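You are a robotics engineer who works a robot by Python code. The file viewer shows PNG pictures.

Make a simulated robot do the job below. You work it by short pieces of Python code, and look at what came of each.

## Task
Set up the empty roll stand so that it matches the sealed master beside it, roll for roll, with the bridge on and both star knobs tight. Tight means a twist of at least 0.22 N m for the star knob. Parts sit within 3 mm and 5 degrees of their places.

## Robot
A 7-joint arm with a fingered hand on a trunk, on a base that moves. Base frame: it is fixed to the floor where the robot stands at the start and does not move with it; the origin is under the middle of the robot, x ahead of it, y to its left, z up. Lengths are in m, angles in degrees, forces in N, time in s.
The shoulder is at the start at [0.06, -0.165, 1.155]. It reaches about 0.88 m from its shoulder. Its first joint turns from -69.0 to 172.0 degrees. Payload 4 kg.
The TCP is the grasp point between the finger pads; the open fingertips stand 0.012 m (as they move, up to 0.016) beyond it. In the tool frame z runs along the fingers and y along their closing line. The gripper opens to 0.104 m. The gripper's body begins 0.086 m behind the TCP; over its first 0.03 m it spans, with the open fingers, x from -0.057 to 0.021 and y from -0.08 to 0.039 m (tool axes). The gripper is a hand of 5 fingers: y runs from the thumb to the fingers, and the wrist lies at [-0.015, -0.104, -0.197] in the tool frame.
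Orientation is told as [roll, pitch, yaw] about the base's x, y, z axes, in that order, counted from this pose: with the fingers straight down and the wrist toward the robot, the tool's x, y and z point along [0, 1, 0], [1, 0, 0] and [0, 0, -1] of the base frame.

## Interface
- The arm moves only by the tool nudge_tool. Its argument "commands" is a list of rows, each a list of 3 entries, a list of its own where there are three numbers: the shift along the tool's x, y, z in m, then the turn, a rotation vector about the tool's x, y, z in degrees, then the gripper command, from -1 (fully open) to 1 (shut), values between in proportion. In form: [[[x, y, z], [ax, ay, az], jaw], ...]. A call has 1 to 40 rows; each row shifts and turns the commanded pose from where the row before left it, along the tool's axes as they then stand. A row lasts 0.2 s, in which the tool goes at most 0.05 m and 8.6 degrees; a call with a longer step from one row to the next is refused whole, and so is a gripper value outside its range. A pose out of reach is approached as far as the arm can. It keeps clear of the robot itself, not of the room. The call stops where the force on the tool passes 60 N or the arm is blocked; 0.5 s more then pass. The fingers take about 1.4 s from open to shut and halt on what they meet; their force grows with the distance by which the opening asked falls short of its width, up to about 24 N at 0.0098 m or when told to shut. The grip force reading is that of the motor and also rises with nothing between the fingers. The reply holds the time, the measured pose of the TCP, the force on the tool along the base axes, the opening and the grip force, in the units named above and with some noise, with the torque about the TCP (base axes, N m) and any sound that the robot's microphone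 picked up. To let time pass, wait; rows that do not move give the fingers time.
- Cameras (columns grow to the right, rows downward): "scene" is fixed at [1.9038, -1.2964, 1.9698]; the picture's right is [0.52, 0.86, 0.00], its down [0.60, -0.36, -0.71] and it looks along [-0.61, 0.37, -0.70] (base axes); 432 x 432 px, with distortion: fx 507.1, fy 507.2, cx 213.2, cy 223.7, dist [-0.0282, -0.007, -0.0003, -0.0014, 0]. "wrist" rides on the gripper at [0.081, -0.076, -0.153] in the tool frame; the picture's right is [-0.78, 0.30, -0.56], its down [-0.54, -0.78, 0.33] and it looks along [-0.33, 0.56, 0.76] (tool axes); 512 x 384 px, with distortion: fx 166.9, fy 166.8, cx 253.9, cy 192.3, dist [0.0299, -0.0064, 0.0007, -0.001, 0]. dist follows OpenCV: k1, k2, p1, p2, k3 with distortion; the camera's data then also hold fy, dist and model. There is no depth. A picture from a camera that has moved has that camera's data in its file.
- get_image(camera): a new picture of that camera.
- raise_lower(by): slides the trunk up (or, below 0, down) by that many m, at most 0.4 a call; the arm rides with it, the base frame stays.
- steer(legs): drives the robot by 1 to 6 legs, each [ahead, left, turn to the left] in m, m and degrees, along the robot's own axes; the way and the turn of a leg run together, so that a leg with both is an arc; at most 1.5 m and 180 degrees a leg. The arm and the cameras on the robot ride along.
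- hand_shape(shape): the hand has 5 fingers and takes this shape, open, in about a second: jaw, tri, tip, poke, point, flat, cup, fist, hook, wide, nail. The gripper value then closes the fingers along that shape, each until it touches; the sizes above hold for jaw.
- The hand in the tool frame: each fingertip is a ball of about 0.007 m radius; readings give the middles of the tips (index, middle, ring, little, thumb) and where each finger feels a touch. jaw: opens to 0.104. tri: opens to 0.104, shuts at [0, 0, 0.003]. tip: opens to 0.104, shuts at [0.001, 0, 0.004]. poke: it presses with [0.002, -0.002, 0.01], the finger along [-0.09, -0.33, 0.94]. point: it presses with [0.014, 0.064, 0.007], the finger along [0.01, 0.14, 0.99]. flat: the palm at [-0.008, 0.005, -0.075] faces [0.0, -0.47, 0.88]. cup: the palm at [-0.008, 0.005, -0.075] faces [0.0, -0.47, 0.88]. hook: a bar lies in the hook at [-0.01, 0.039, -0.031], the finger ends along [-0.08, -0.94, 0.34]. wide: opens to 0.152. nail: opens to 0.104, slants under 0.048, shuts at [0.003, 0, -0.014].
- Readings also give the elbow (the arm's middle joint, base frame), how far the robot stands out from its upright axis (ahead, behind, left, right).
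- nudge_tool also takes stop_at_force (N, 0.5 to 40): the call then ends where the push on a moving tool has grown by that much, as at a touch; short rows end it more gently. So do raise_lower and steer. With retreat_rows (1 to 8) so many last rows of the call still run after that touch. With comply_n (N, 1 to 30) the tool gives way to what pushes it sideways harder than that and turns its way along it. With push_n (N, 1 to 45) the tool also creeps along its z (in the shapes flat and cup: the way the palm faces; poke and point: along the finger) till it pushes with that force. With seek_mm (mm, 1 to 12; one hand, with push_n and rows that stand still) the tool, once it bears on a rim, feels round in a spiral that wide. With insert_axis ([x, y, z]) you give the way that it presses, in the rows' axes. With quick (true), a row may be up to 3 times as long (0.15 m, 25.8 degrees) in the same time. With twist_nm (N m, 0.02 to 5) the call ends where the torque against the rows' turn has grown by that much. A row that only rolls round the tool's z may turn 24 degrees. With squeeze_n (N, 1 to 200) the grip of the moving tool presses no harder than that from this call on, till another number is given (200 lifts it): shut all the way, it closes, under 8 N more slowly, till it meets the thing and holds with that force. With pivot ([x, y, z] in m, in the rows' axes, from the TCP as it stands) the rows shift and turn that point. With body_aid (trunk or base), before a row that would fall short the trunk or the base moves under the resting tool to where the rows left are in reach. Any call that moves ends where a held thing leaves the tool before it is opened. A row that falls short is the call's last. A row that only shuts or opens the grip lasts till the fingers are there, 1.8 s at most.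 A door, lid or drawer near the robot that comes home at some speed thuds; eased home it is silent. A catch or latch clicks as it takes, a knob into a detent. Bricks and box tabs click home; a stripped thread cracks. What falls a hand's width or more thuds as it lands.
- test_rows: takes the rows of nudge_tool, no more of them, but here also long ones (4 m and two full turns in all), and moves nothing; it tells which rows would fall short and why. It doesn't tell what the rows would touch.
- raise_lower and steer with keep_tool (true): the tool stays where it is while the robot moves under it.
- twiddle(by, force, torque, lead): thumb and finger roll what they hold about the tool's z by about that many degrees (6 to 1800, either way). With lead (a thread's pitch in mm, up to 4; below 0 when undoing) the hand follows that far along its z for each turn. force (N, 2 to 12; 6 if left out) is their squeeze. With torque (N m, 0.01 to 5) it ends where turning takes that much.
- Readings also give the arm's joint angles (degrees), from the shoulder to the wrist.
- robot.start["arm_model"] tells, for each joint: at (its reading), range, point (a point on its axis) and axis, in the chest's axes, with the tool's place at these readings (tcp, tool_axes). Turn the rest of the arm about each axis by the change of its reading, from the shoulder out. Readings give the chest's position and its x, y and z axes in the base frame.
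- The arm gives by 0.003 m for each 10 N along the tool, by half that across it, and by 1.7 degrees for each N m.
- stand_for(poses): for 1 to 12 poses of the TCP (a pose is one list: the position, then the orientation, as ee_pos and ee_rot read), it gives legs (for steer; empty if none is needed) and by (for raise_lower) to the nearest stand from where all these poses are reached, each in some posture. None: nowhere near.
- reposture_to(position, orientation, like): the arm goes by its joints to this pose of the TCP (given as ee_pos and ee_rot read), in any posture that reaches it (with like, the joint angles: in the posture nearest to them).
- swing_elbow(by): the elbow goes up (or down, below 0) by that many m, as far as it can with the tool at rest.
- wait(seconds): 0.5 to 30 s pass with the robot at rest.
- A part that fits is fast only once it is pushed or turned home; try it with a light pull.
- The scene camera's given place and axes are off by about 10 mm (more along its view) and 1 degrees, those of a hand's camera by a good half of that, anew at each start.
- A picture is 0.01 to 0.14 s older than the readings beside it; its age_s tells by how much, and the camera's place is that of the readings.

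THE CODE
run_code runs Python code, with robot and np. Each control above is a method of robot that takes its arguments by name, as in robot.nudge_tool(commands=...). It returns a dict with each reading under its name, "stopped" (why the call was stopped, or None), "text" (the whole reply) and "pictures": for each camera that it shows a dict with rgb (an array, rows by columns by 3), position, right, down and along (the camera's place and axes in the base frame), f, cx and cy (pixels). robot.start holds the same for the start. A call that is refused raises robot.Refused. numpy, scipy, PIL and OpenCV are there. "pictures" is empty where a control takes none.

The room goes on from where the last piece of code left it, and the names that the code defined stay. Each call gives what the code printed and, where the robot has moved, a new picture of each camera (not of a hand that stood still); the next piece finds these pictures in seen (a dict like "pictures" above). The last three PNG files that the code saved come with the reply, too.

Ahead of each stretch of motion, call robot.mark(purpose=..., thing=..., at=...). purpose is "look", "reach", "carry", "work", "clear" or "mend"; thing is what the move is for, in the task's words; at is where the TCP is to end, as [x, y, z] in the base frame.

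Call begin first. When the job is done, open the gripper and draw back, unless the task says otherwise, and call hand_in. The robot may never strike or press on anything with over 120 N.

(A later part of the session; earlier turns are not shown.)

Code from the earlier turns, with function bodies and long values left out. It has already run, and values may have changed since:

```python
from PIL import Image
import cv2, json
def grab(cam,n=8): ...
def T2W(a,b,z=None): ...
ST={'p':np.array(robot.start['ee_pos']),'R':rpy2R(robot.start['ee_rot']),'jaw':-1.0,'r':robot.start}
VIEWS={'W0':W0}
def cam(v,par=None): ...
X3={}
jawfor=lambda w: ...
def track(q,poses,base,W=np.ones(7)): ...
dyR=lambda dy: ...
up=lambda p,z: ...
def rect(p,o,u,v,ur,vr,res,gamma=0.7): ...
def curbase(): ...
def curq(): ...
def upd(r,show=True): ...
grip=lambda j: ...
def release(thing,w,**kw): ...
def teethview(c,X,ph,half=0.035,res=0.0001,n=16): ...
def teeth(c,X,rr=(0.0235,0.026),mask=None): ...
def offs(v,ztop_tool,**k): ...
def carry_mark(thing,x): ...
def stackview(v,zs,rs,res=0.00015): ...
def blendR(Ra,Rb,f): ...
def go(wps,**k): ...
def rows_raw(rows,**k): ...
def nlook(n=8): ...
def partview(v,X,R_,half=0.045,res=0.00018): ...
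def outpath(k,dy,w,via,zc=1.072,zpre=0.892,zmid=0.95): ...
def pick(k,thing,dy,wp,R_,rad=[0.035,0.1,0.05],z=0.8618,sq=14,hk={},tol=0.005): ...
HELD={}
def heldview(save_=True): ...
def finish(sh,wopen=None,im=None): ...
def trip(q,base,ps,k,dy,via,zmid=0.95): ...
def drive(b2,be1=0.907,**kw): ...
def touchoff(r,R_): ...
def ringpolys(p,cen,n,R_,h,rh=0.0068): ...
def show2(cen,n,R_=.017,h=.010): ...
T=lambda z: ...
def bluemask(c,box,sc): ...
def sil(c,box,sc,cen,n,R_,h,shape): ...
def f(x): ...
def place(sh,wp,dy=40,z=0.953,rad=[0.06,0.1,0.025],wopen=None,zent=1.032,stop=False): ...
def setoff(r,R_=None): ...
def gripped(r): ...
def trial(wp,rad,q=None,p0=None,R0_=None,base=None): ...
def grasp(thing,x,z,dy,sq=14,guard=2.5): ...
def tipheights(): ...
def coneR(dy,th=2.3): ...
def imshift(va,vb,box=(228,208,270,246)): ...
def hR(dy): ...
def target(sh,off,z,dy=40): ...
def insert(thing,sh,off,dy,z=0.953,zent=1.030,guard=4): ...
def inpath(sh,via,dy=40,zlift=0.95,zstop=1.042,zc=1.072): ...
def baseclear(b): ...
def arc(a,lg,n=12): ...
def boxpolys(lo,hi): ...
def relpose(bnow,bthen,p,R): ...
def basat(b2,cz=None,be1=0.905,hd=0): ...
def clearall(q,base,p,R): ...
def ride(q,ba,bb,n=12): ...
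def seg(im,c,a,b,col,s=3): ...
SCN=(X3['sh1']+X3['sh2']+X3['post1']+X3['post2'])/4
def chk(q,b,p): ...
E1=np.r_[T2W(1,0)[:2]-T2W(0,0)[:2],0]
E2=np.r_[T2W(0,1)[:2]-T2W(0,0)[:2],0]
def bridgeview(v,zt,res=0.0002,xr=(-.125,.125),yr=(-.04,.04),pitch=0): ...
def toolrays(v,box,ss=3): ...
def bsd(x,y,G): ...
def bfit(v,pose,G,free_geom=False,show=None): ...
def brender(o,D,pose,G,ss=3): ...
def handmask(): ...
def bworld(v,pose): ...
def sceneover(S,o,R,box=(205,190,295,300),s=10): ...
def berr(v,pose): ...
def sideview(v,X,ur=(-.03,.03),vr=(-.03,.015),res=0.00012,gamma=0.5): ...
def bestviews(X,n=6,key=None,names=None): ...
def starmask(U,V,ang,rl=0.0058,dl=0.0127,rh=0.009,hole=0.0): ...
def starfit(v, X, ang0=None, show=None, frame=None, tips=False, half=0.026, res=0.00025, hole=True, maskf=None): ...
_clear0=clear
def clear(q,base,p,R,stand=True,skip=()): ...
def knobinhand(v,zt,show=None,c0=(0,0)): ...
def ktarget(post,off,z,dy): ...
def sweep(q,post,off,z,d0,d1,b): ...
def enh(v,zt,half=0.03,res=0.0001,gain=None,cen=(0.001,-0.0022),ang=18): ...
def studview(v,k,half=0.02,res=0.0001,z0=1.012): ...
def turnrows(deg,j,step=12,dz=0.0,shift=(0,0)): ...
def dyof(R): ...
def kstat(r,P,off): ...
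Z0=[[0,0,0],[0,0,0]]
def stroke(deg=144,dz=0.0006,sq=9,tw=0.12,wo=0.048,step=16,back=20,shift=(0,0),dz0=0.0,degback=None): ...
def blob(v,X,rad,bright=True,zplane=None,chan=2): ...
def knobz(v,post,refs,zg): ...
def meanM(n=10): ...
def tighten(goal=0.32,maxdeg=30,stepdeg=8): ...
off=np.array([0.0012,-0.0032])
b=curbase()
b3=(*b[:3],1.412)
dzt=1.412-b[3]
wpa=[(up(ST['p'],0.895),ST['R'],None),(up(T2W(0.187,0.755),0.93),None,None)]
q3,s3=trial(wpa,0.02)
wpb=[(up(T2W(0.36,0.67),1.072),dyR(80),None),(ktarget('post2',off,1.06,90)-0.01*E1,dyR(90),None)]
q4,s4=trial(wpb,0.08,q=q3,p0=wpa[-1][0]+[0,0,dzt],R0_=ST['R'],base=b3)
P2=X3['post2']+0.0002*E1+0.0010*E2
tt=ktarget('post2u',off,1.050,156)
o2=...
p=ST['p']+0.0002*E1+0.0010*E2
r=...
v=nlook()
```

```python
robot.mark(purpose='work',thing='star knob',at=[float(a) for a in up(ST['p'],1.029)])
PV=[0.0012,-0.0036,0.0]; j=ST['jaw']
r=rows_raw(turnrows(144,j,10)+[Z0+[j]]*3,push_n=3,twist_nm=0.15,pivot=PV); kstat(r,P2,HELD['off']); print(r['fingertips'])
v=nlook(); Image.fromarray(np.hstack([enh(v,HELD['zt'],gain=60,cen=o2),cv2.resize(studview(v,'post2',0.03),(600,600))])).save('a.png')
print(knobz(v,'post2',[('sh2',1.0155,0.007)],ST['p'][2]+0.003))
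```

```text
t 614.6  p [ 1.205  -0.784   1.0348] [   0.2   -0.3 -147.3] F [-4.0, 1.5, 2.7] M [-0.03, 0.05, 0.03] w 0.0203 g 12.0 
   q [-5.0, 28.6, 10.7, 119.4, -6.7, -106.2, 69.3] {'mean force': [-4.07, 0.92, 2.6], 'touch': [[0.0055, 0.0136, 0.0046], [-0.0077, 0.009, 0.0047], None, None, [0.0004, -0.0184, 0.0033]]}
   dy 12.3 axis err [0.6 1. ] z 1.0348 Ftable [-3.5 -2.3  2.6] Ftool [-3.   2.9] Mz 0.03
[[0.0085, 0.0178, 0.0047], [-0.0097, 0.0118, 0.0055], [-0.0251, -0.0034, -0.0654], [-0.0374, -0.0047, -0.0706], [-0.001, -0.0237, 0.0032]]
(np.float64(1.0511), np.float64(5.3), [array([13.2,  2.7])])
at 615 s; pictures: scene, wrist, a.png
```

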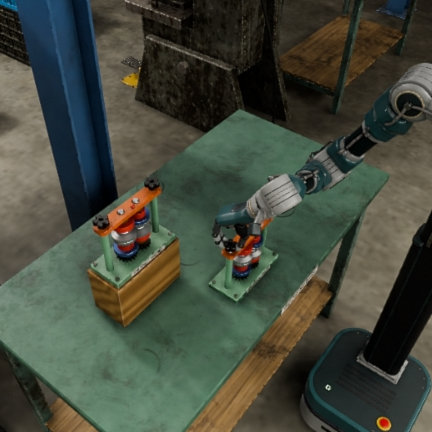

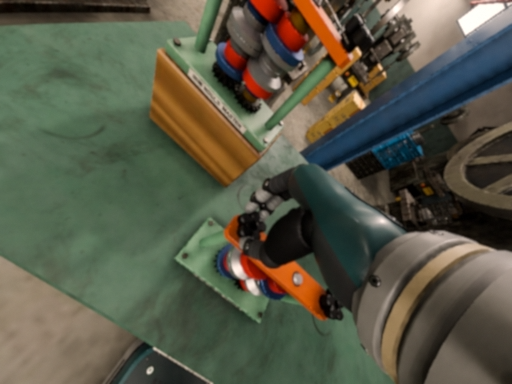

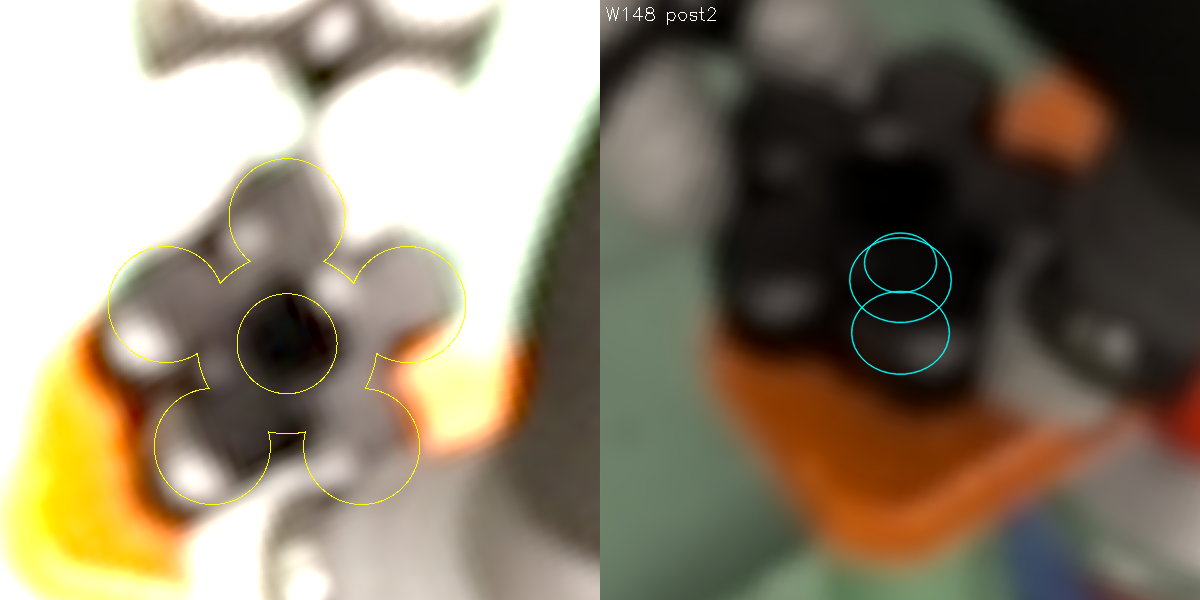

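```python
r=rows_raw([[[-0.0003,0.0003,-0.0013],[0,0,0],1.0]]*2+[Z0+[1.0]]*3); kstat(r,P2,HELD['off'])
NS=1
if r['mean force'][2]<-1.8:
    PV=[0.001,-0.0019,0.0]; HELD['off']=np.array([0.001,-0.0019])
    for i in range(4):
        r=stroke(step=15,shift=(0.0002,-0.0018) if i==0 else (0,0),dz0=0.0012 if i==0 else 0,sq=10)
        if r is None or r['stopped']: break
        NS+=1
        if abs(r['mean force'][2])>4.5 or curq()[1]>50: print('CHECK'); break
print(NS); v=nlook(); Image.fromarray(np.hstack([enh(v,-0.0027,gain=60),cv2.resize(studview(v,'post2',0.03),(600,600))])).save('a.png')
```

```text
t 615.7  p [ 1.2042 -0.7846  1.035 ] [   0.1   -0.3 -147.4] F [-2.9, -0.3, -3.2] M [-0.04, 0.07, 0.04] w 0.0202 g 12.7 
   q [-5.0, 28.6, 10.7, 119.5, -6.6, -106.5, 69.2] {'mean force': [-3.48, -0.35, -2.26], 'touch': [[0.0062, 0.0133, 0.0048], [-0.0077, 0.0092, 0.0049], None, None, [0.0001, -0.0183, 0.0027]]}
   dy 12.3 axis err [-0.5  1.2] z 1.0350 Ftable [-3.4 -0.9 -2.3] Ftool [-1.6  3.1] Mz 0.04
t 620.9  p [ 1.2102 -0.7845  1.0353] [ 0.1  0.1 -3.6] F [-0.3, 0.4, 0.1] M [0.0, 0.02, -0.01] w 0.028 g 4.2 
   q [-15.9, 67.0, 9.6, 92.4, 103.0, -71.7, -75.4] {'touch': [[0.0057, 0.0151, 0.0045], None, None, None, None]}
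   dy 156.0 axis err [0.4 1.1] z 1.0353 Ftable [-0.1 -0.5  0.1] Ftool [ 0.4 -0.3] Mz -0.01
t 623.8  p [ 1.2056 -0.7832  1.0353] [   0.1   -0.4 -147.8] F [-1.3, 0.2, 1.2] M [0.0, -0.02, 0.01] w 0.0229 g 9.8 
   q [-5.6, 31.7, 8.7, 119.6, -4.1, -107.1, 73.0] {'mean force': [-2.67, 1.25, 0.39], 'touch': [[0.0062, 0.0161, 0.0044], [-0.0061, 0.0114, 0.0035], None, None, [0.002, -0.0167, 0.0024]]}
   dy 11.8 axis err [-0.1  0.5] z 1.0353 Ftable [-2.1 -2.1  0.4] Ftool [-2.5  1.6] Mz 0.01
t 629.0  p [ 1.21   -0.7842  1.0352] [-0.1  0.1 -3.5] F [-0.3, -0.9, 0.4] M [-0.04, 0.01, 0.01] w 0.0249 g 4.0 
   q [-17.1, 70.3, 7.4, 92.5, 106.5, -68.3, -76.3] {'touch': [None, [-0.004, 0.0121, 0.0049], None, None, [-0.0037, -0.0191, 0.0027]]}
   dy 156.1 axis err [0.3 0.7] z 1.0352 Ftable [-0.6  0.7  0.4] Ftool [-0.9 -0.2] Mz 0.01
t 632.0  p [ 1.2046 -0.7842  1.0347] [   0.4   -0.2 -147.7] F [-2.3, -0.1, 1.5] M [-0.01, 0.01, 0.01] w 0.0208 g 9.8 
   q [-6.4, 35.9, 6.5, 119.6, -0.2, -107.0, 77.8] {'mean force': [-2.33, 1.26, 0.62], 'touch': [[0.0063, 0.0147, 0.0043], [-0.0064, 0.011, 0.0039], None, None, [0.0007, -0.0165, 0.0031]]}
   dy 11.9 axis err [-1.4  1.1] z 1.0347 Ftable [-1.7 -2.   0.6] Ftool [-2.3  1.3] Mz 0.01
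t 637.0  p [ 1.21   -0.7835  1.0339] [ 0.1  0.2 -3.5] F [0.8, -0.1, 0.4] M [0.03, -0.01, -0.04] w 0.0269 g 4.8 
   q [-18.6, 74.7, 4.2, 92.5, 111.3, -64.0, -78.0] {'touch': [[0.0056, 0.0142, 0.004], [-0.0054, 0.0111, 0.0045], None, None, [-0.0005, -0.0195, 0.0018]]}
   dy 156.1 axis err [0.5 0. ] z 1.0339 Ftable [0.7 0.4 0.4] Ftool [-0.1  0.8] Mz -0.04
t 639.9  p [ 1.2048 -0.7843  1.0339] [   0.4   -0.4 -147.7] F [-3.1, -0.5, 0.5] M [-0.02, 0.03, 0.03] w 0.024 g 9.8 
   q [-7.1, 41.4, 3.0, 119.6, 4.4, -106.5, 84.2] {'mean force': [-2.9, -0.58, 0.15], 'touch': [[0.0059, 0.0152, 0.0043], [-0.0062, 0.0099, 0.0042], None, None, [-0.0003, -0.018, 0.0023]]}
   dy 11.9 axis err [-1.3  1.3] z 1.0339 Ftable [-2.9 -0.5  0.2] Ftool [-1.1  2.8] Mz 0.03
t 645.1  p [ 1.2093 -0.7835  1.0321] [-0.1  0.2 -3.4] F [-0.2, -0.2, -0.8] M [0.0, 0.01, 0.0] w 0.0283 g 0.1 
   q [-18.3, 77.8, 0.3, 92.1, 115.3, -60.4, -80.1] {}
t 646.0  p [ 1.2094 -0.7838  1.0319] [-0.1  0.2 -3.3] F [-0.2, -0.2, -0.2] M [-0.05, -0.04, -0.02] w 0.0249 g 7.0 
   q [-18.4, 77.8, 0.3, 92.1, 115.3, -60.4, -80.2] {'mean force': [0.62, -0.68, 0.04], 'touch': [[0.0063, 0.0142, 0.004], [-0.007, 0.0087, 0.0039], None, None, [-0.0003, -0.0182, 0.0021]]}
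   dy 156.3 axis err [-0.1  0.1] z 1.0319 Ftable [0.3 0.9 0. ] Ftool [-0.6  0.7] Mz -0.02
t 649.0  p [ 1.2027 -0.7836  1.0329] [  -0.    -0.4 -147.6] F [-2.0, -0.9, 0.9] M [-0.02, 0.01, 0.09] w 0.0227 g 9.8 
   q [-7.2, 43.6, 1.6, 119.3, 6.3, -106.2, 86.3] {'mean force': [-2.05, -0.36, 0.94], 'touch': [[0.0058, 0.015, 0.0038], [-0.0076, 0.0092, 0.0035], None, None, [-0.0001, -0.0174, 0.0026]]}
   dy 12.0 axis err [-2.9 -0.1] z 1.0329 Ftable [-2.  -0.4  0.9] Ftool [-0.8  1.9] Mz 0.09
5
at 649 s; pictures: scene, wrist, a.png
```

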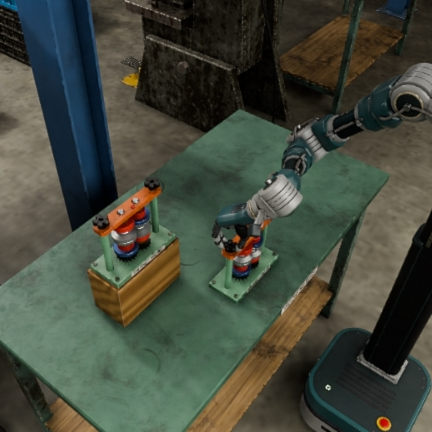

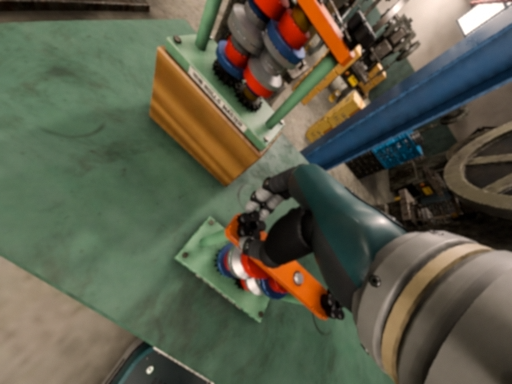

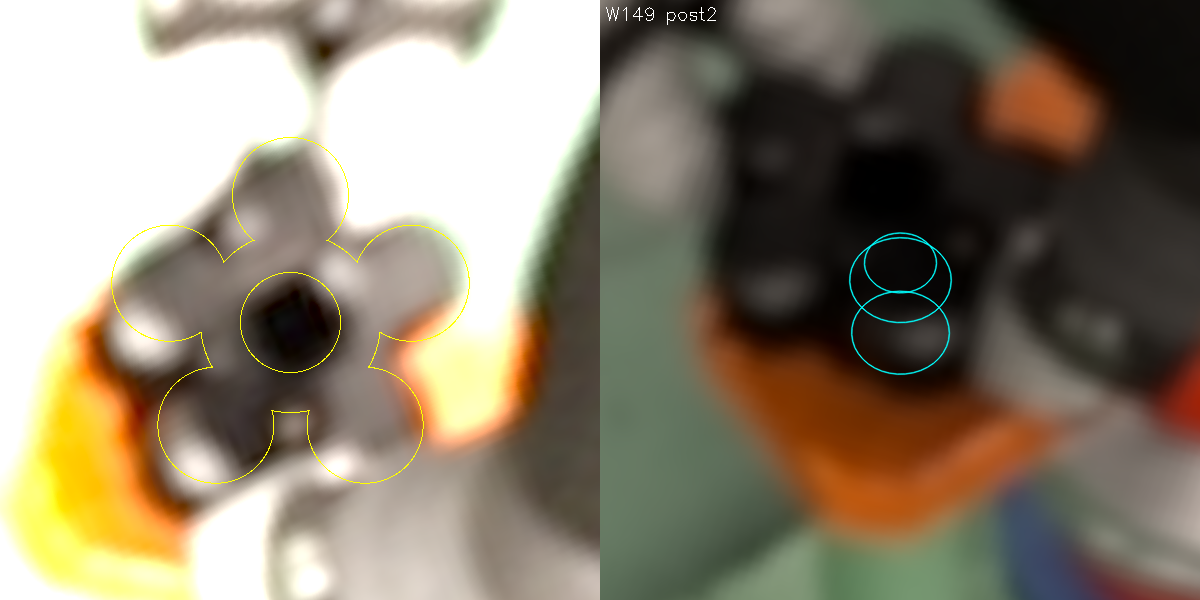

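```python
rows_raw(grip(jawfor(0.048))); r=upd(robot.swing_elbow(by=-0.07)); print(sweep(curq(),'post2u',HELD['off'],1.031,12,156,curbase()))
for i in range(4):
    r=stroke(step=14,sq=10,shift=(-0.0003,0.0005) if i==0 else (0,0))
    if r is None or r['stopped']: break
    NS+=1
    if abs(r['mean force'][2])>4.5 or curq()[1]>45 or abs(r['wrist_torque'][2])>0.11: print('CHECK'); break
print(NS); v=nlook(); Image.fromarray(np.hstack([enh(v,-0.0027,gain=60),cv2.resize(studview(v,'post2',0.03),(600,600))])).save('a.png')
```

```text
t 650.4  p [ 1.2047 -0.7833  1.0322] [  -0.3   -0.2 -147.2] F [0.4, 0.2, -0.4] M [-0.03, -0.01, -0.01] w 0.0489 g 0.0 
   q [-7.0, 43.5, 1.3, 119.2, 6.4, -106.3, 86.1] {'mean force': [-1.36, -0.34, 0.82]}
t 651.8  p [ 1.2057 -0.7827  1.031 ] [  -0.3    0.1 -147.2] F [0.1, 0.9, 1.1] M [0.0, 0.05, -0.01] w 0.0484 g 0.1 
   q [-3.6, 22.0, 14.2, 119.1, -12.0, -105.0, 62.1] {}
(array([-12.3889,  60.5883,  12.0238,  90.5035,  97.2666, -77.6898, -75.9597]), 'j2max 60 j6 -104..-58 j4 90..121 maxstep 11')
t 655.6  p [ 1.2104 -0.7838  1.0328] [ 0.   0.1 -3.3] F [3.0, -0.8, 0.6] M [0.0, 0.02, -0.03] w 0.0246 g 4.4 
   q [-13.0, 61.2, 12.4, 92.0, 97.2, -77.5, -75.0] {'touch': [None, [-0.0053, 0.0101, 0.005], None, None, None]}
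   dy 156.3 axis err [0.8 0.5] z 1.0328 Ftable [2.5 1.8 0.6] Ftool [-0.6  3. ] Mz -0.03
t 658.8  p [ 1.2034 -0.7833  1.0308] [   0.1   -0.2 -147.4] F [-3.6, -1.9, 1.3] M [0.0, 0.04, 0.03] w 0.0235 g 10.1 
   q [-4.4, 24.0, 13.1, 119.3, -10.5, -105.0, 64.6] {'mean force': [-3.89, -2.06, 0.91], 'touch': [[0.0067, 0.0139, 0.0041], [-0.0074, 0.0107, 0.0047], None, None, [0.0003, -0.0188, 0.0027]]}
   dy 12.2 axis err [-2.1 -0.2] z 1.0308 Ftable [-4.4  0.6  0.9] Ftool [-0.4  4.4] Mz 0.03
t 664.8  p [ 1.2081 -0.7848  1.0312] [-0.2 -0.  -3.2] F [0.1, -0.3, 0.0] M [0.0, 0.01, -0.04] w 0.0283 g 0.1 
   q [-13.7, 62.8, 11.2, 91.6, 98.9, -75.6, -75.7] {'touch': [None, [-0.0054, 0.0124, 0.004], None, None, None]}
t 665.5  p [ 1.208  -0.7848  1.031 ] [-0.2 -0.  -3.2] F [0.6, 0.2, -0.3] M [-0.03, 0.01, 0.0] w 0.0256 g 7.1 
   q [-13.7, 62.8, 11.2, 91.6, 98.9, -75.6, -75.7] {'mean force': [0.89, -0.6, 0.09], 'touch': [[0.0058, 0.016, 0.004], [-0.0069, 0.01, 0.0038], None, None, [-0.002, -0.0174, 0.0029]]}
   dy 156.4 axis err [-1.8  0.6] z 1.0310 Ftable [0.6 0.9 0.1] Ftool [-0.5  0.9] Mz 0.00
t 668.8  p [ 1.2043 -0.7836  1.0304] [  -0.1   -0.1 -147.2] F [-1.0, 0.3, 1.6] M [-0.01, 0.04, 0.03] w 0.0222 g 10.4 
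   q [-5.0, 26.4, 11.6, 118.9, -8.4, -105.2, 67.2] {'mean force': [-1.94, 0.79, 1.16], 'touch': [[0.0062, 0.0165, 0.004], [-0.0079, 0.0096, 0.0045], None, None, [-0.0003, -0.0177, 0.0023]]}
   dy 12.4 axis err [-1.4  0.4] z 1.0304 Ftable [-1.5 -1.4  1.2] Ftool [-1.7  1.2] Mz 0.03
t 673.7  p [ 1.2095 -0.7839  1.0297] [ 0.1  0.2 -3. ] F [-0.1, 0.1, -0.1] M [0.0, 0.04, -0.02] w 0.0288 g 4.0 
   q [-14.6, 65.9, 8.8, 91.7, 102.0, -72.7, -76.1] {'touch': [[0.0047, 0.0159, 0.0041], [-0.0042, 0.0129, 0.0038], None, None, [-0.002, -0.0181, 0.0015]]}
   dy 156.6 axis err [-0.1  0.2] z 1.0297 Ftable [-0.1 -0.1 -0.1] Ftool [ 0.1 -0.1] Mz -0.02
t 677.2  p [ 1.205  -0.7832  1.0292] [   0.1   -0.2 -147.1] F [0.1, 1.1, 1.9] M [-0.01, -0.01, 0.02] w 0.0225 g 10.4 
   q [-5.8, 29.7, 9.8, 119.0, -5.4, -105.6, 70.8] {'mean force': [-0.59, 1.37, 1.71], 'touch': [[0.0053, 0.0163, 0.0043], [-0.0059, 0.0126, 0.0044], None, None, [0.0014, -0.0163, 0.0032]]}
   dy 12.5 axis err [-0.6  0.2] z 1.0292 Ftable [-0.1 -1.5  1.7] Ftool [-1.5 -0.2] Mz 0.02
t 682.4  p [ 1.2093 -0.7835  1.0294] [ 0.1  0.2 -3. ] F [0.8, -1.4, 0.4] M [-0.01, 0.0, 0.0] w 0.0267 g 4.4 
   q [-15.9, 69.1, 6.9, 91.8, 105.4, -69.5, -77.0] {'touch': [None, [-0.0037, 0.0114, 0.0043], None, None, None]}
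   dy 156.6 axis err [-0.1 -0.2] z 1.0294 Ftable [0.3 1.6 0.4] Ftool [-1.4  0.9] Mz 0.00
t 685.5  p [ 1.2051 -0.782   1.0292] [  -0.    -0.2 -147.2] F [-1.9, 0.4, 1.1] M [0.02, 0.02, 0.04] w 0.0237 g 10.1 
   q [-6.4, 33.5, 7.5, 119.2, -2.2, -106.1, 75.2] {'mean force': [-2.1, 0.69, 1.16], 'touch': [[0.0064, 0.0156, 0.0037], [-0.0064, 0.0116, 0.0039], None, None, [0.0002, -0.017, 0.0027]]}
   dy 12.4 axis err [-0.1 -0.9] z 1.0292 Ftable [-1.7 -1.4  1.2] Ftool [-1.7  1.4] Mz 0.04
9
at 686 s; pictures: scene, wrist, a.png
```

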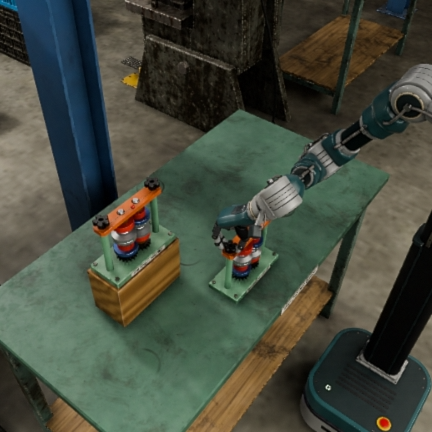

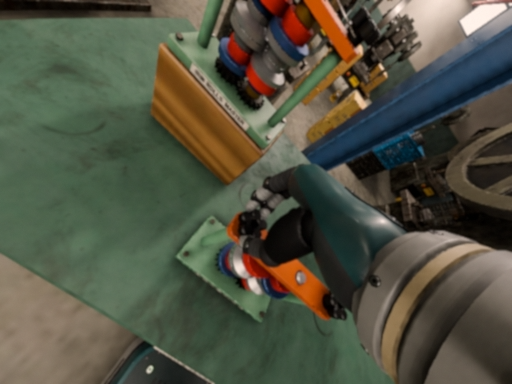

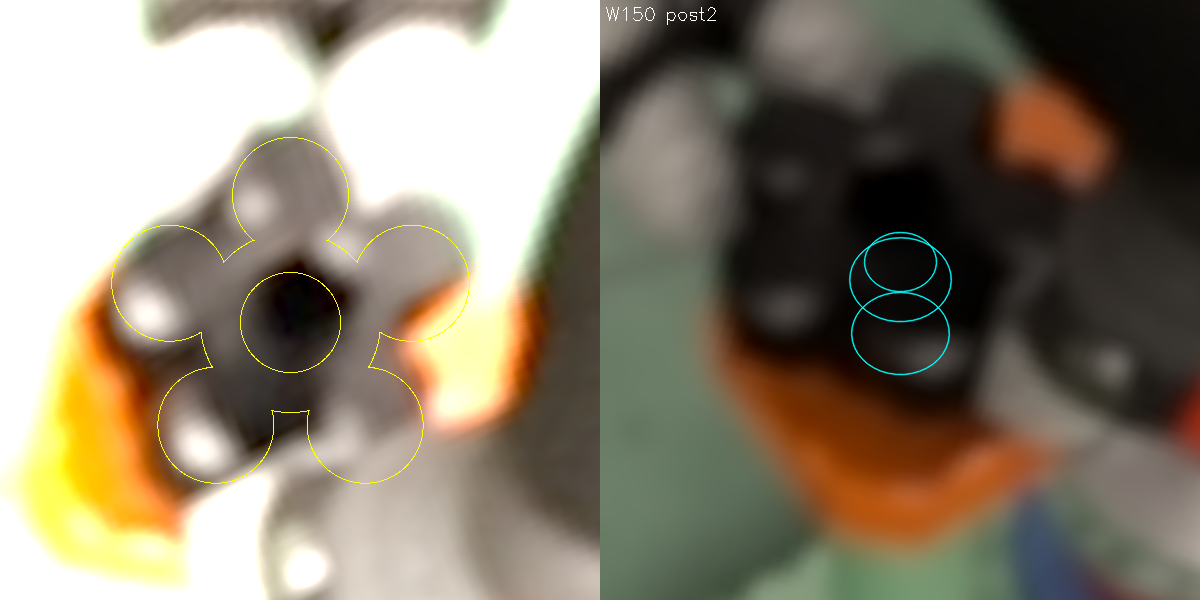

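```python
for i in range(3):
    r=stroke(step=9,dz=0.0005,dz0=-0.0004,sq=12,tw=0.12)
    if r is None or r['stopped']: break
    NS+=1
    if abs(r['mean force'][2])>4.5 or curq()[1]>45 or abs(r['wrist_torque'][2])>0.1: print('CHECK'); break
print(NS,r['fingertips']); v=nlook(); Image.fromarray(np.hstack([enh(v,-0.0027,gain=60),cv2.resize(studview(v,'post2',0.03),(600,600))])).save('a.png')
```

```text
t 690.5  p [ 1.2097 -0.7835  1.0297] [ 0.1  0.3 -3. ] F [1.8, -0.1, 0.4] M [-0.03, -0.01, -0.03] w 0.0244 g 5.3 
   q [-16.8, 72.6, 3.6, 91.8, 109.1, -65.4, -78.2] {'touch': [[0.005, 0.0142, 0.0044], [-0.0044, 0.0109, 0.0038], None, None, None]}
   dy 156.6 axis err [ 0.2 -0. ] z 1.0297 Ftable [1.7 0.7 0.4] Ftool [-0.   1.8] Mz -0.03
t 695.0  p [ 1.2048 -0.7825  1.0289] [   0.1   -0.3 -147.3] F [-2.2, -0.1, 0.3] M [-0.03, 0.03, 0.04] w 0.0227 g 11.9 
   q [-7.2, 38.6, 4.3, 119.0, 2.1, -105.8, 81.1] {'mean force': [-2.53, -0.63, -0.05], 'touch': [[0.007, 0.0155, 0.0039], [-0.0066, 0.0117, 0.0046], None, None, [0.0012, -0.016, 0.0025]]}
   dy 12.3 axis err [-0.5 -0.4] z 1.0289 Ftable [-2.6 -0.3 -0. ] Ftool [-0.8  2.5] Mz 0.04
t 700.2  p [ 1.21   -0.7836  1.0286] [ 0.   0.1 -3. ] F [2.1, -0.3, 0.0] M [-0.01, 0.02, 0.04] w 0.0233 g 9.1 
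   q [-17.2, 75.0, 1.7, 91.6, 112.2, -63.1, -79.4] {'touch': [[0.0062, 0.015, 0.0038], [-0.0072, 0.0089, 0.0048], None, None, [0.0032, -0.0197, 0.0038]]}
   dy 156.6 axis err [0.6 0.1] z 1.0286 Ftable [1.9 1.  0. ] Ftool [-0.2  2.1] Mz 0.04
t 702.3 stopped in row 8: the torque grew by the amount asked; the commanded pose is now the measured one p [ 1.2075 -0.7849  1.029 ] [  0.1   0.2 -53. ] F [-0.8, -1.4, -0.7] M [-0.03, 0.05, 0.09] w 0.0213 g 11.7 
   q [-46.1, 67.9, 26.9, 110.1, 74.7, -39.6, -11.2] {'touch': [[0.0066, 0.0134, 0.0042], [-0.0086, 0.0093, 0.0047], None, None, [0.0008, -0.0177, 0.0038]]}
   dy 106.6 axis err [-0.5  0.1] z 1.0290 Ftable [-1.2  1.  -0.7] Ftool [-1.5  0.6] Mz 0.09
10 [[0.0094, 0.0179, 0.0047], [-0.0098, 0.0125, 0.0036], [-0.0251, -0.004, -0.0653], [-0.0367, -0.007, -0.0704], [0.0004, -0.0217, 0.0023]]
at 702 s; pictures: scene, wrist, a.png
```

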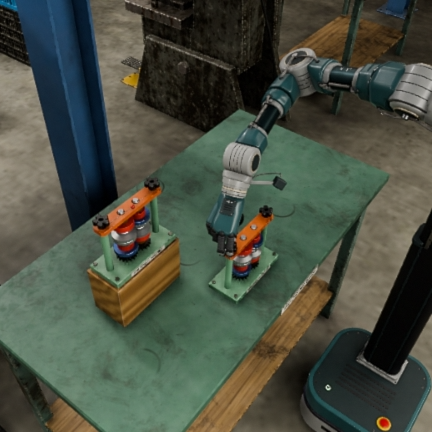

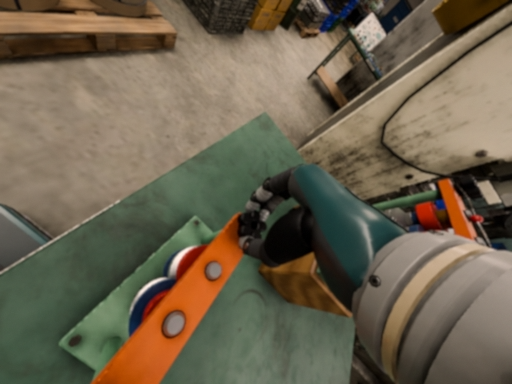

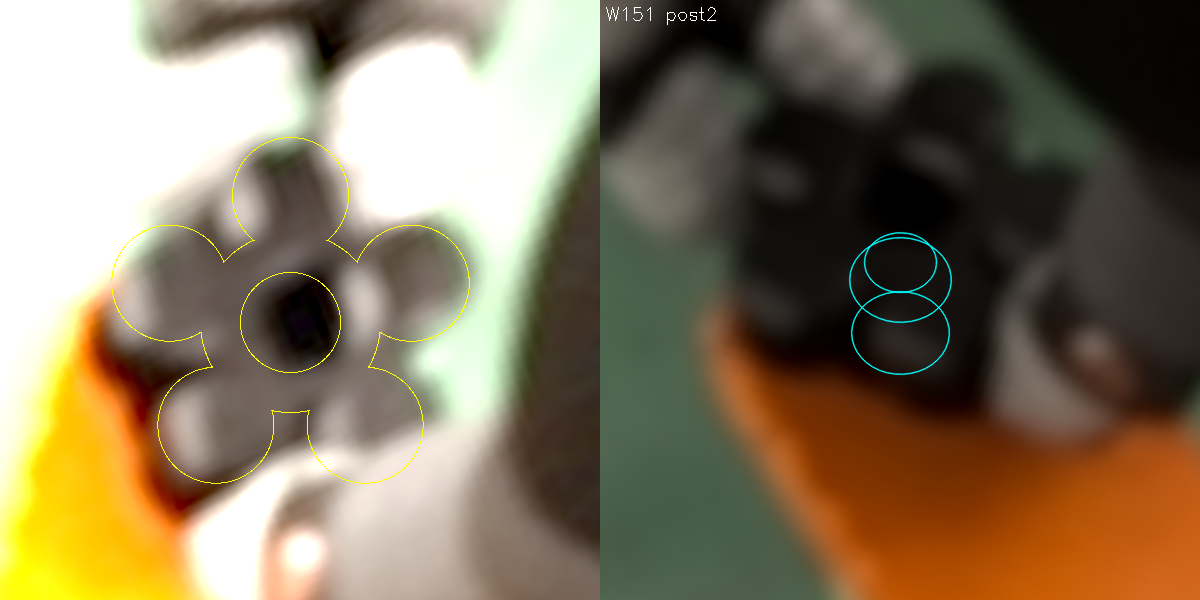

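```python
r=rows_raw(grip(1.0)+[[[0,0,0],[0,0,2.0],1.0]]*10,pivot=PV,twist_nm=0.26,squeeze_n=22); kstat(r,P2,HELD['off'])
if r['wrist_torque'][2]<0.32: r=tighten(0.32,15,5)
ms=[robot.wait(seconds=0.5)['wrist_torque'][2] for i in range(2)]; print(ms)
v=nlook(); Image.fromarray(enh(v,-0.0027,gain=60)).save('a.png')
```

```text
t 707.6  p [ 1.2064 -0.7864  1.0285] [  0.   -0.1 -72.8] F [-3.5, -3.1, 0.2] M [-0.03, 0.0, 0.37] w 0.0178 g 22.4 
   q [-40.2, 60.5, 24.3, 116.4, 48.8, -47.9, 20.5] {'touch': [[0.0074, 0.014, 0.0043], [-0.0093, 0.009, 0.0044], None, None, [0.0014, -0.0178, 0.0036]]}
   dy 86.8 axis err [-1.4  1.3] z 1.0285 Ftable [-4.4  1.7  0.2] Ftool [-4.3  1.9] Mz 0.37
[0.36, 0.35]
at 709 s; pictures: scene, wrist, a.png
```

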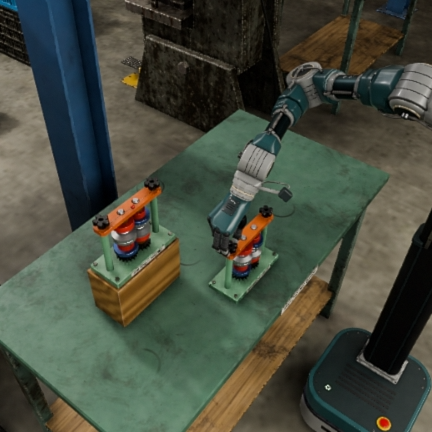

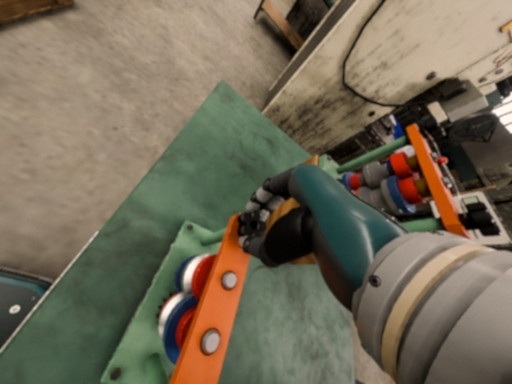

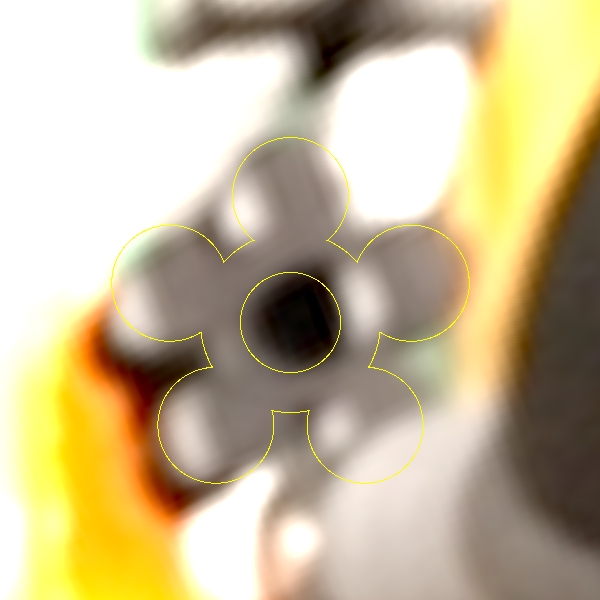

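```python
r=release('star knob',0.06)
pe=up(T2W(0.42,0.53),1.12)
wp=[(up(ST['p'],1.095),ST['R'],None),(pe,dyR(72),-1.0)]
q,s=trial(wp,0.04); print(s); go(wp,rad=0.04,test=True)
if int(s.split('margin ')[1].split()[0])>3 and q[1]<80:
    robot.mark(purpose='clear',thing='roll stand',at=[float(a) for a in pe])
    r=go(wp,rad=0.04)
    v=nlook(12); VIEWS['Sf']=grab('scene',16); print(v)
    a_=sideview('Sf',up(SCN,0.95),(-.11,.11),(-.13,.13),0.00028,0.7); b_=sideview('Sf',up((X3['mk1']+X3['mk2'])/2,1.101),(-.11,.11),(-.13,.13),0.00028,0.7)
    Image.fromarray(np.hstack([b_,a_])).save('a.png')
```

```text
t 711.4  p [ 1.2061 -0.7865  1.029 ] [  0.1  -0.1 -73.3] F [-0.1, 0.4, 1.0] M [0.01, 0.01, 0.0] w 0.0618 g 0.0 
   q [-39.8, 60.6, 24.0, 116.1, 48.8, -48.1, 20.8] {'mean force': [-0.73, -0.71, -0.28]}
n11 q[-69  23  73 129  76 -59 -10] margin -2 j1 maxj2 61 clear (0.02, 'h4-bridge')
11 every row is in reach | q [-69.  23.  73. 129.  76. -59. -10.] margin -2 j1 clear (np.float64(0.02), 'h4-bridge') row 0 [ 1.2061 -0.7865  1.0426] end (np.float64(0.117), 'h6-bridge')
at 711 s; pictures: scene, wrist
```

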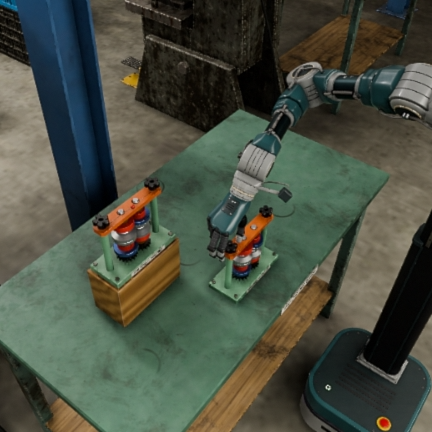

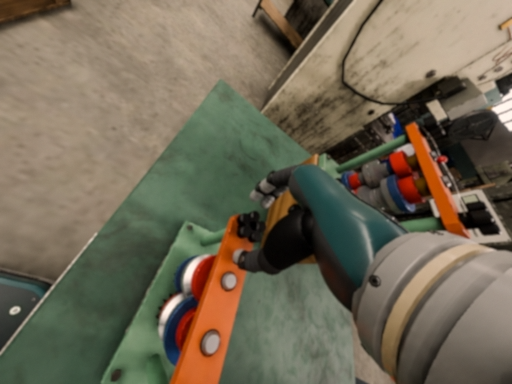

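```python
best=None
for (a,b_,z,d) in ((0.38,0.58,1.13,75),(0.36,0.60,1.13,80),(0.40,0.62,1.14,80),(0.44,0.66,1.15,85)):
    pe=up(T2W(a,b_),z); wp=[(up(ST['p'],1.095),ST['R'],None),(pe,dyR(d),-1.0)]
    q,s=trial(wp,0.04); print(a,b_,z,d,s,clearall(q,curbase(),pe,dyR(d))[:1])
    if best is None and int(s.split('margin ')[1].split()[0])>4 and q[1]<80: best=(pe,wp)
if best:
    pe,wp=best; robot.mark(purpose='clear',thing='roll stand',at=[float(a) for a in pe])
    r=go(wp,rad=0.04)
    v=nlook(12); VIEWS['Sf']=grab('scene',16); print(v)
    a_=sideview('Sf',up(SCN,0.95),(-.11,.11),(-.13,.13),0.00028,0.7); b_=sideview('Sf',up((X3['mk1']+X3['mk2'])/2,1.101),(-.11,.11),(-.13,.13),0.00028,0.7)
    Image.fromarray(np.hstack([b_,a_])).save('a.png')
```

```text
0.38 0.58 1.13 75 n10 q[-63  34  72 120  76 -63 -10] margin 3 j1 maxj2 61 clear (0.02, 'h4-bridge') [(0.148, 'h4-post1')]
0.36 0.6 1.13 80 n10 q[-60  39  71 113  80 -64 -17] margin 5 j1 maxj2 61 clear (0.02, 'h4-bridge') [(0.149, 'h5-master')]
0.4 0.62 1.14 80 n9 q[-60  39  70 121  75 -65  -8] margin 6 j1 maxj2 61 clear (0.02, 'h4-bridge') [(0.136, 'h4-post1')]
0.44 0.66 1.15 85 n8 q[-56  45  66 125  73 -67  -3] margin 9 j1 maxj2 61 clear (0.019, 'h4-bridge') [(0.121, 'h7-master')]
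t 714.5  p [ 1.0202 -0.6786  1.1294] [ -0.    0.2 -79.9] F [-0.1, -0.5, 0.2] M [-0.02, 0.01, -0.01] w 0.0984 g 0.1 
   q [-47.9, 35.3, 71.6, 114.8, 73.4, -75.5, -18.6] {}
W153
at 714 s; pictures: scene, wrist, a.png
```

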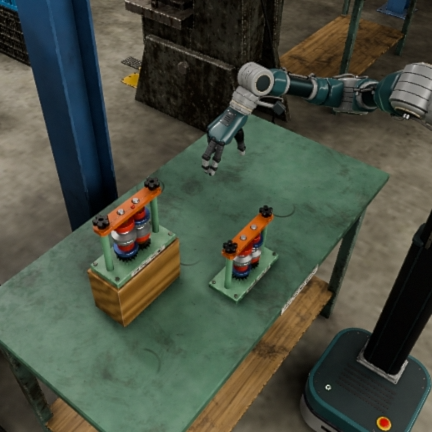

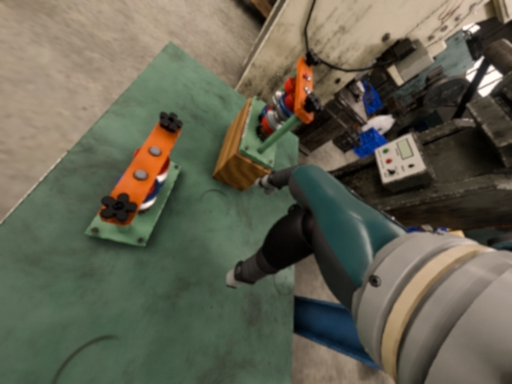

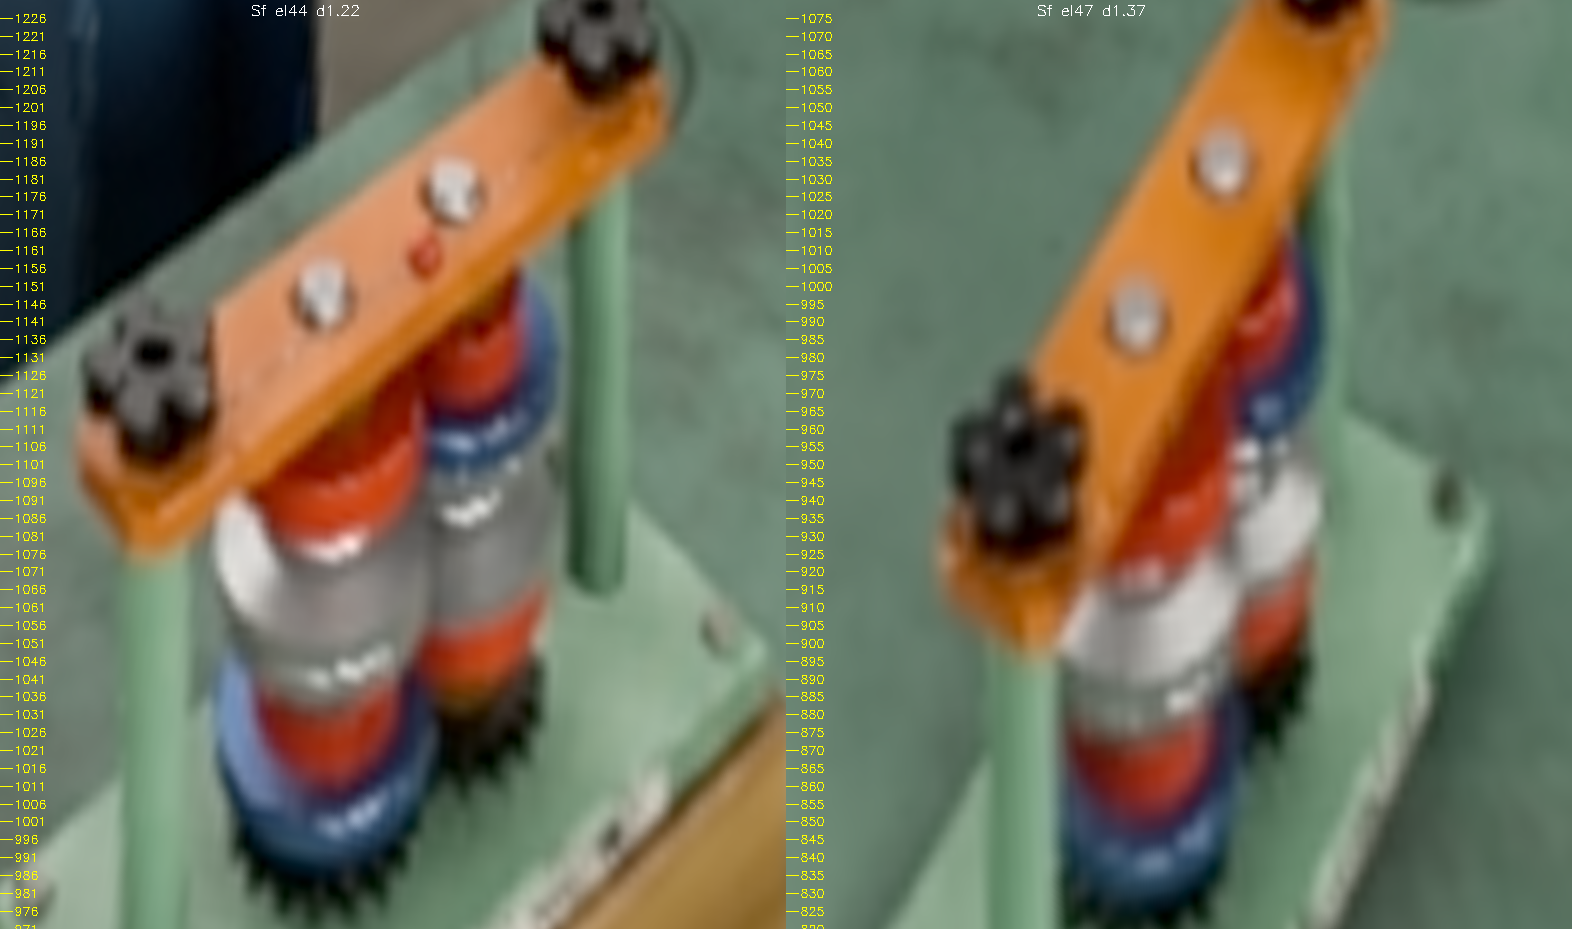

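```python
L_=[(12,.025),(12,.014),(10,.030),(16,.020),(22,(.017,.0295)),(22,(.0295,.017)),(10,.017),(16,.027),(12,.014)]
R_l=[(12,.025),(12,.014),(10,.017),(16,.027),(22,(.0295,.017)),(22,(.017,.0295)),(10,.030),(16,.020),(12,.014)]
def stackover(v,cR,cL,z0,res=0.00022):
    c=cam(v); X=up((cR+cL)/2,z0+0.075); d=X-c['position']; d/=np.linalg.norm(d); u=np.cross(d,[0,0,1.]); u/=np.linalg.norm(u); w=np.cross(u,d)
    ur,vr=(-.085,.085),(-.095,.105); im=rect(c,X,u,w,ur,vr,res,0.7).copy()
    for cen,lst in ((cL,L_),(cR,R_l)):
        z=z0; h=(c['position']-cen)[:2]; a0=np.arctan2(h[1],h[0])
        for t,rad in lst:
            rb,rt=rad if isinstance(rad,tuple) else (rad,rad)
            for zz,rr in ((z,rb),(z+t*1e-3,rt)):
                P=up(cen,zz)+rr*np.array([[np.cos(a),np.sin(a),0] for a in a0+np.linspace(-.35,.35,9)]); D=P-c['position']; Q=c['position']+D*(((X-c['position'])@d)/(D@d))[:,None]-X
                cv2.polylines(im,[np.round(np.stack([(Q@u-ur[0])/res,(vr[1]-Q@w)/res],1)*8).astype(np.int32)],False,(255,255,0),1,cv2.LINE_AA,3)
            z+=t*1e-3
    cv2.putText(im,v,(5,20),0,.6,(255,255,255)); return im
mu=(X3['mk2']-X3['mk1']); mu/=np.linalg.norm(mu); mc=(X3['mk1']+X3['mk2'])/2
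Image.fromarray(np.hstack([stackover('W148',mc-0.024*mu,mc+0.024*mu,0.866+0.151),stackover('W129',X3['sh1'],X3['sh2'],0.866)])).save('a.png')
for k in('post1','post2'): print(k,knobz('W153',k,[('sh1' if k=='post1' else 'sh2',1.0155,0.007)],1.032))
```

```text
post1 (np.float64(1.0335), np.float64(-0.4), [array([-1.2,  0.3])])
post2 (np.float64(1.0328), np.float64(-0.2), [array([-1.4,  0.6])])
at 714 s; pictures: a.png
```

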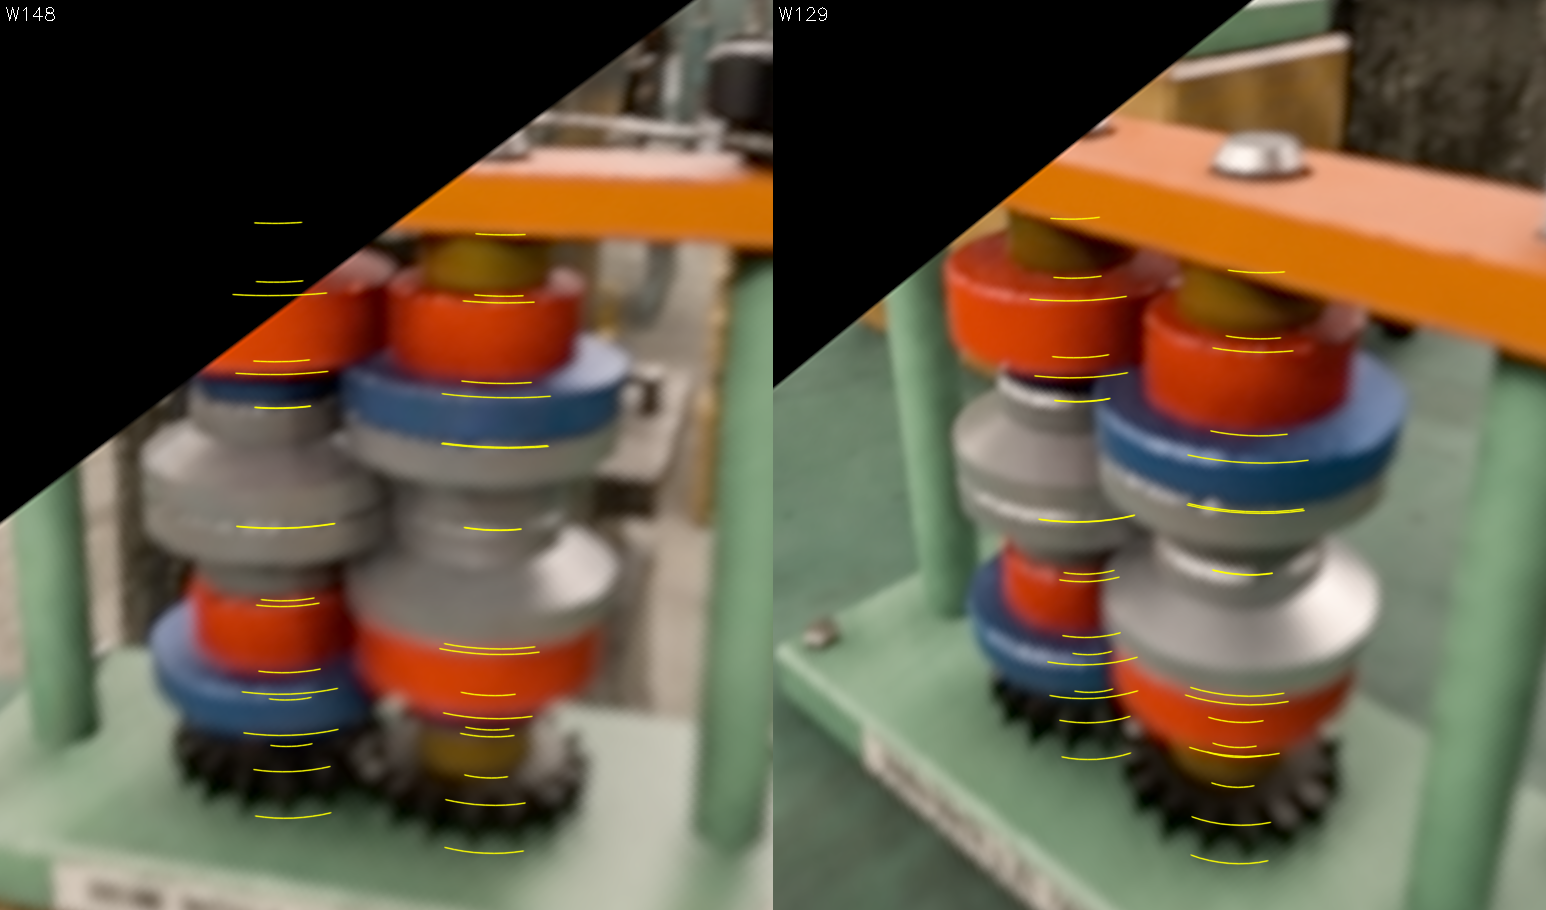

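Request:
hand_in()

```text
Handed in.
```

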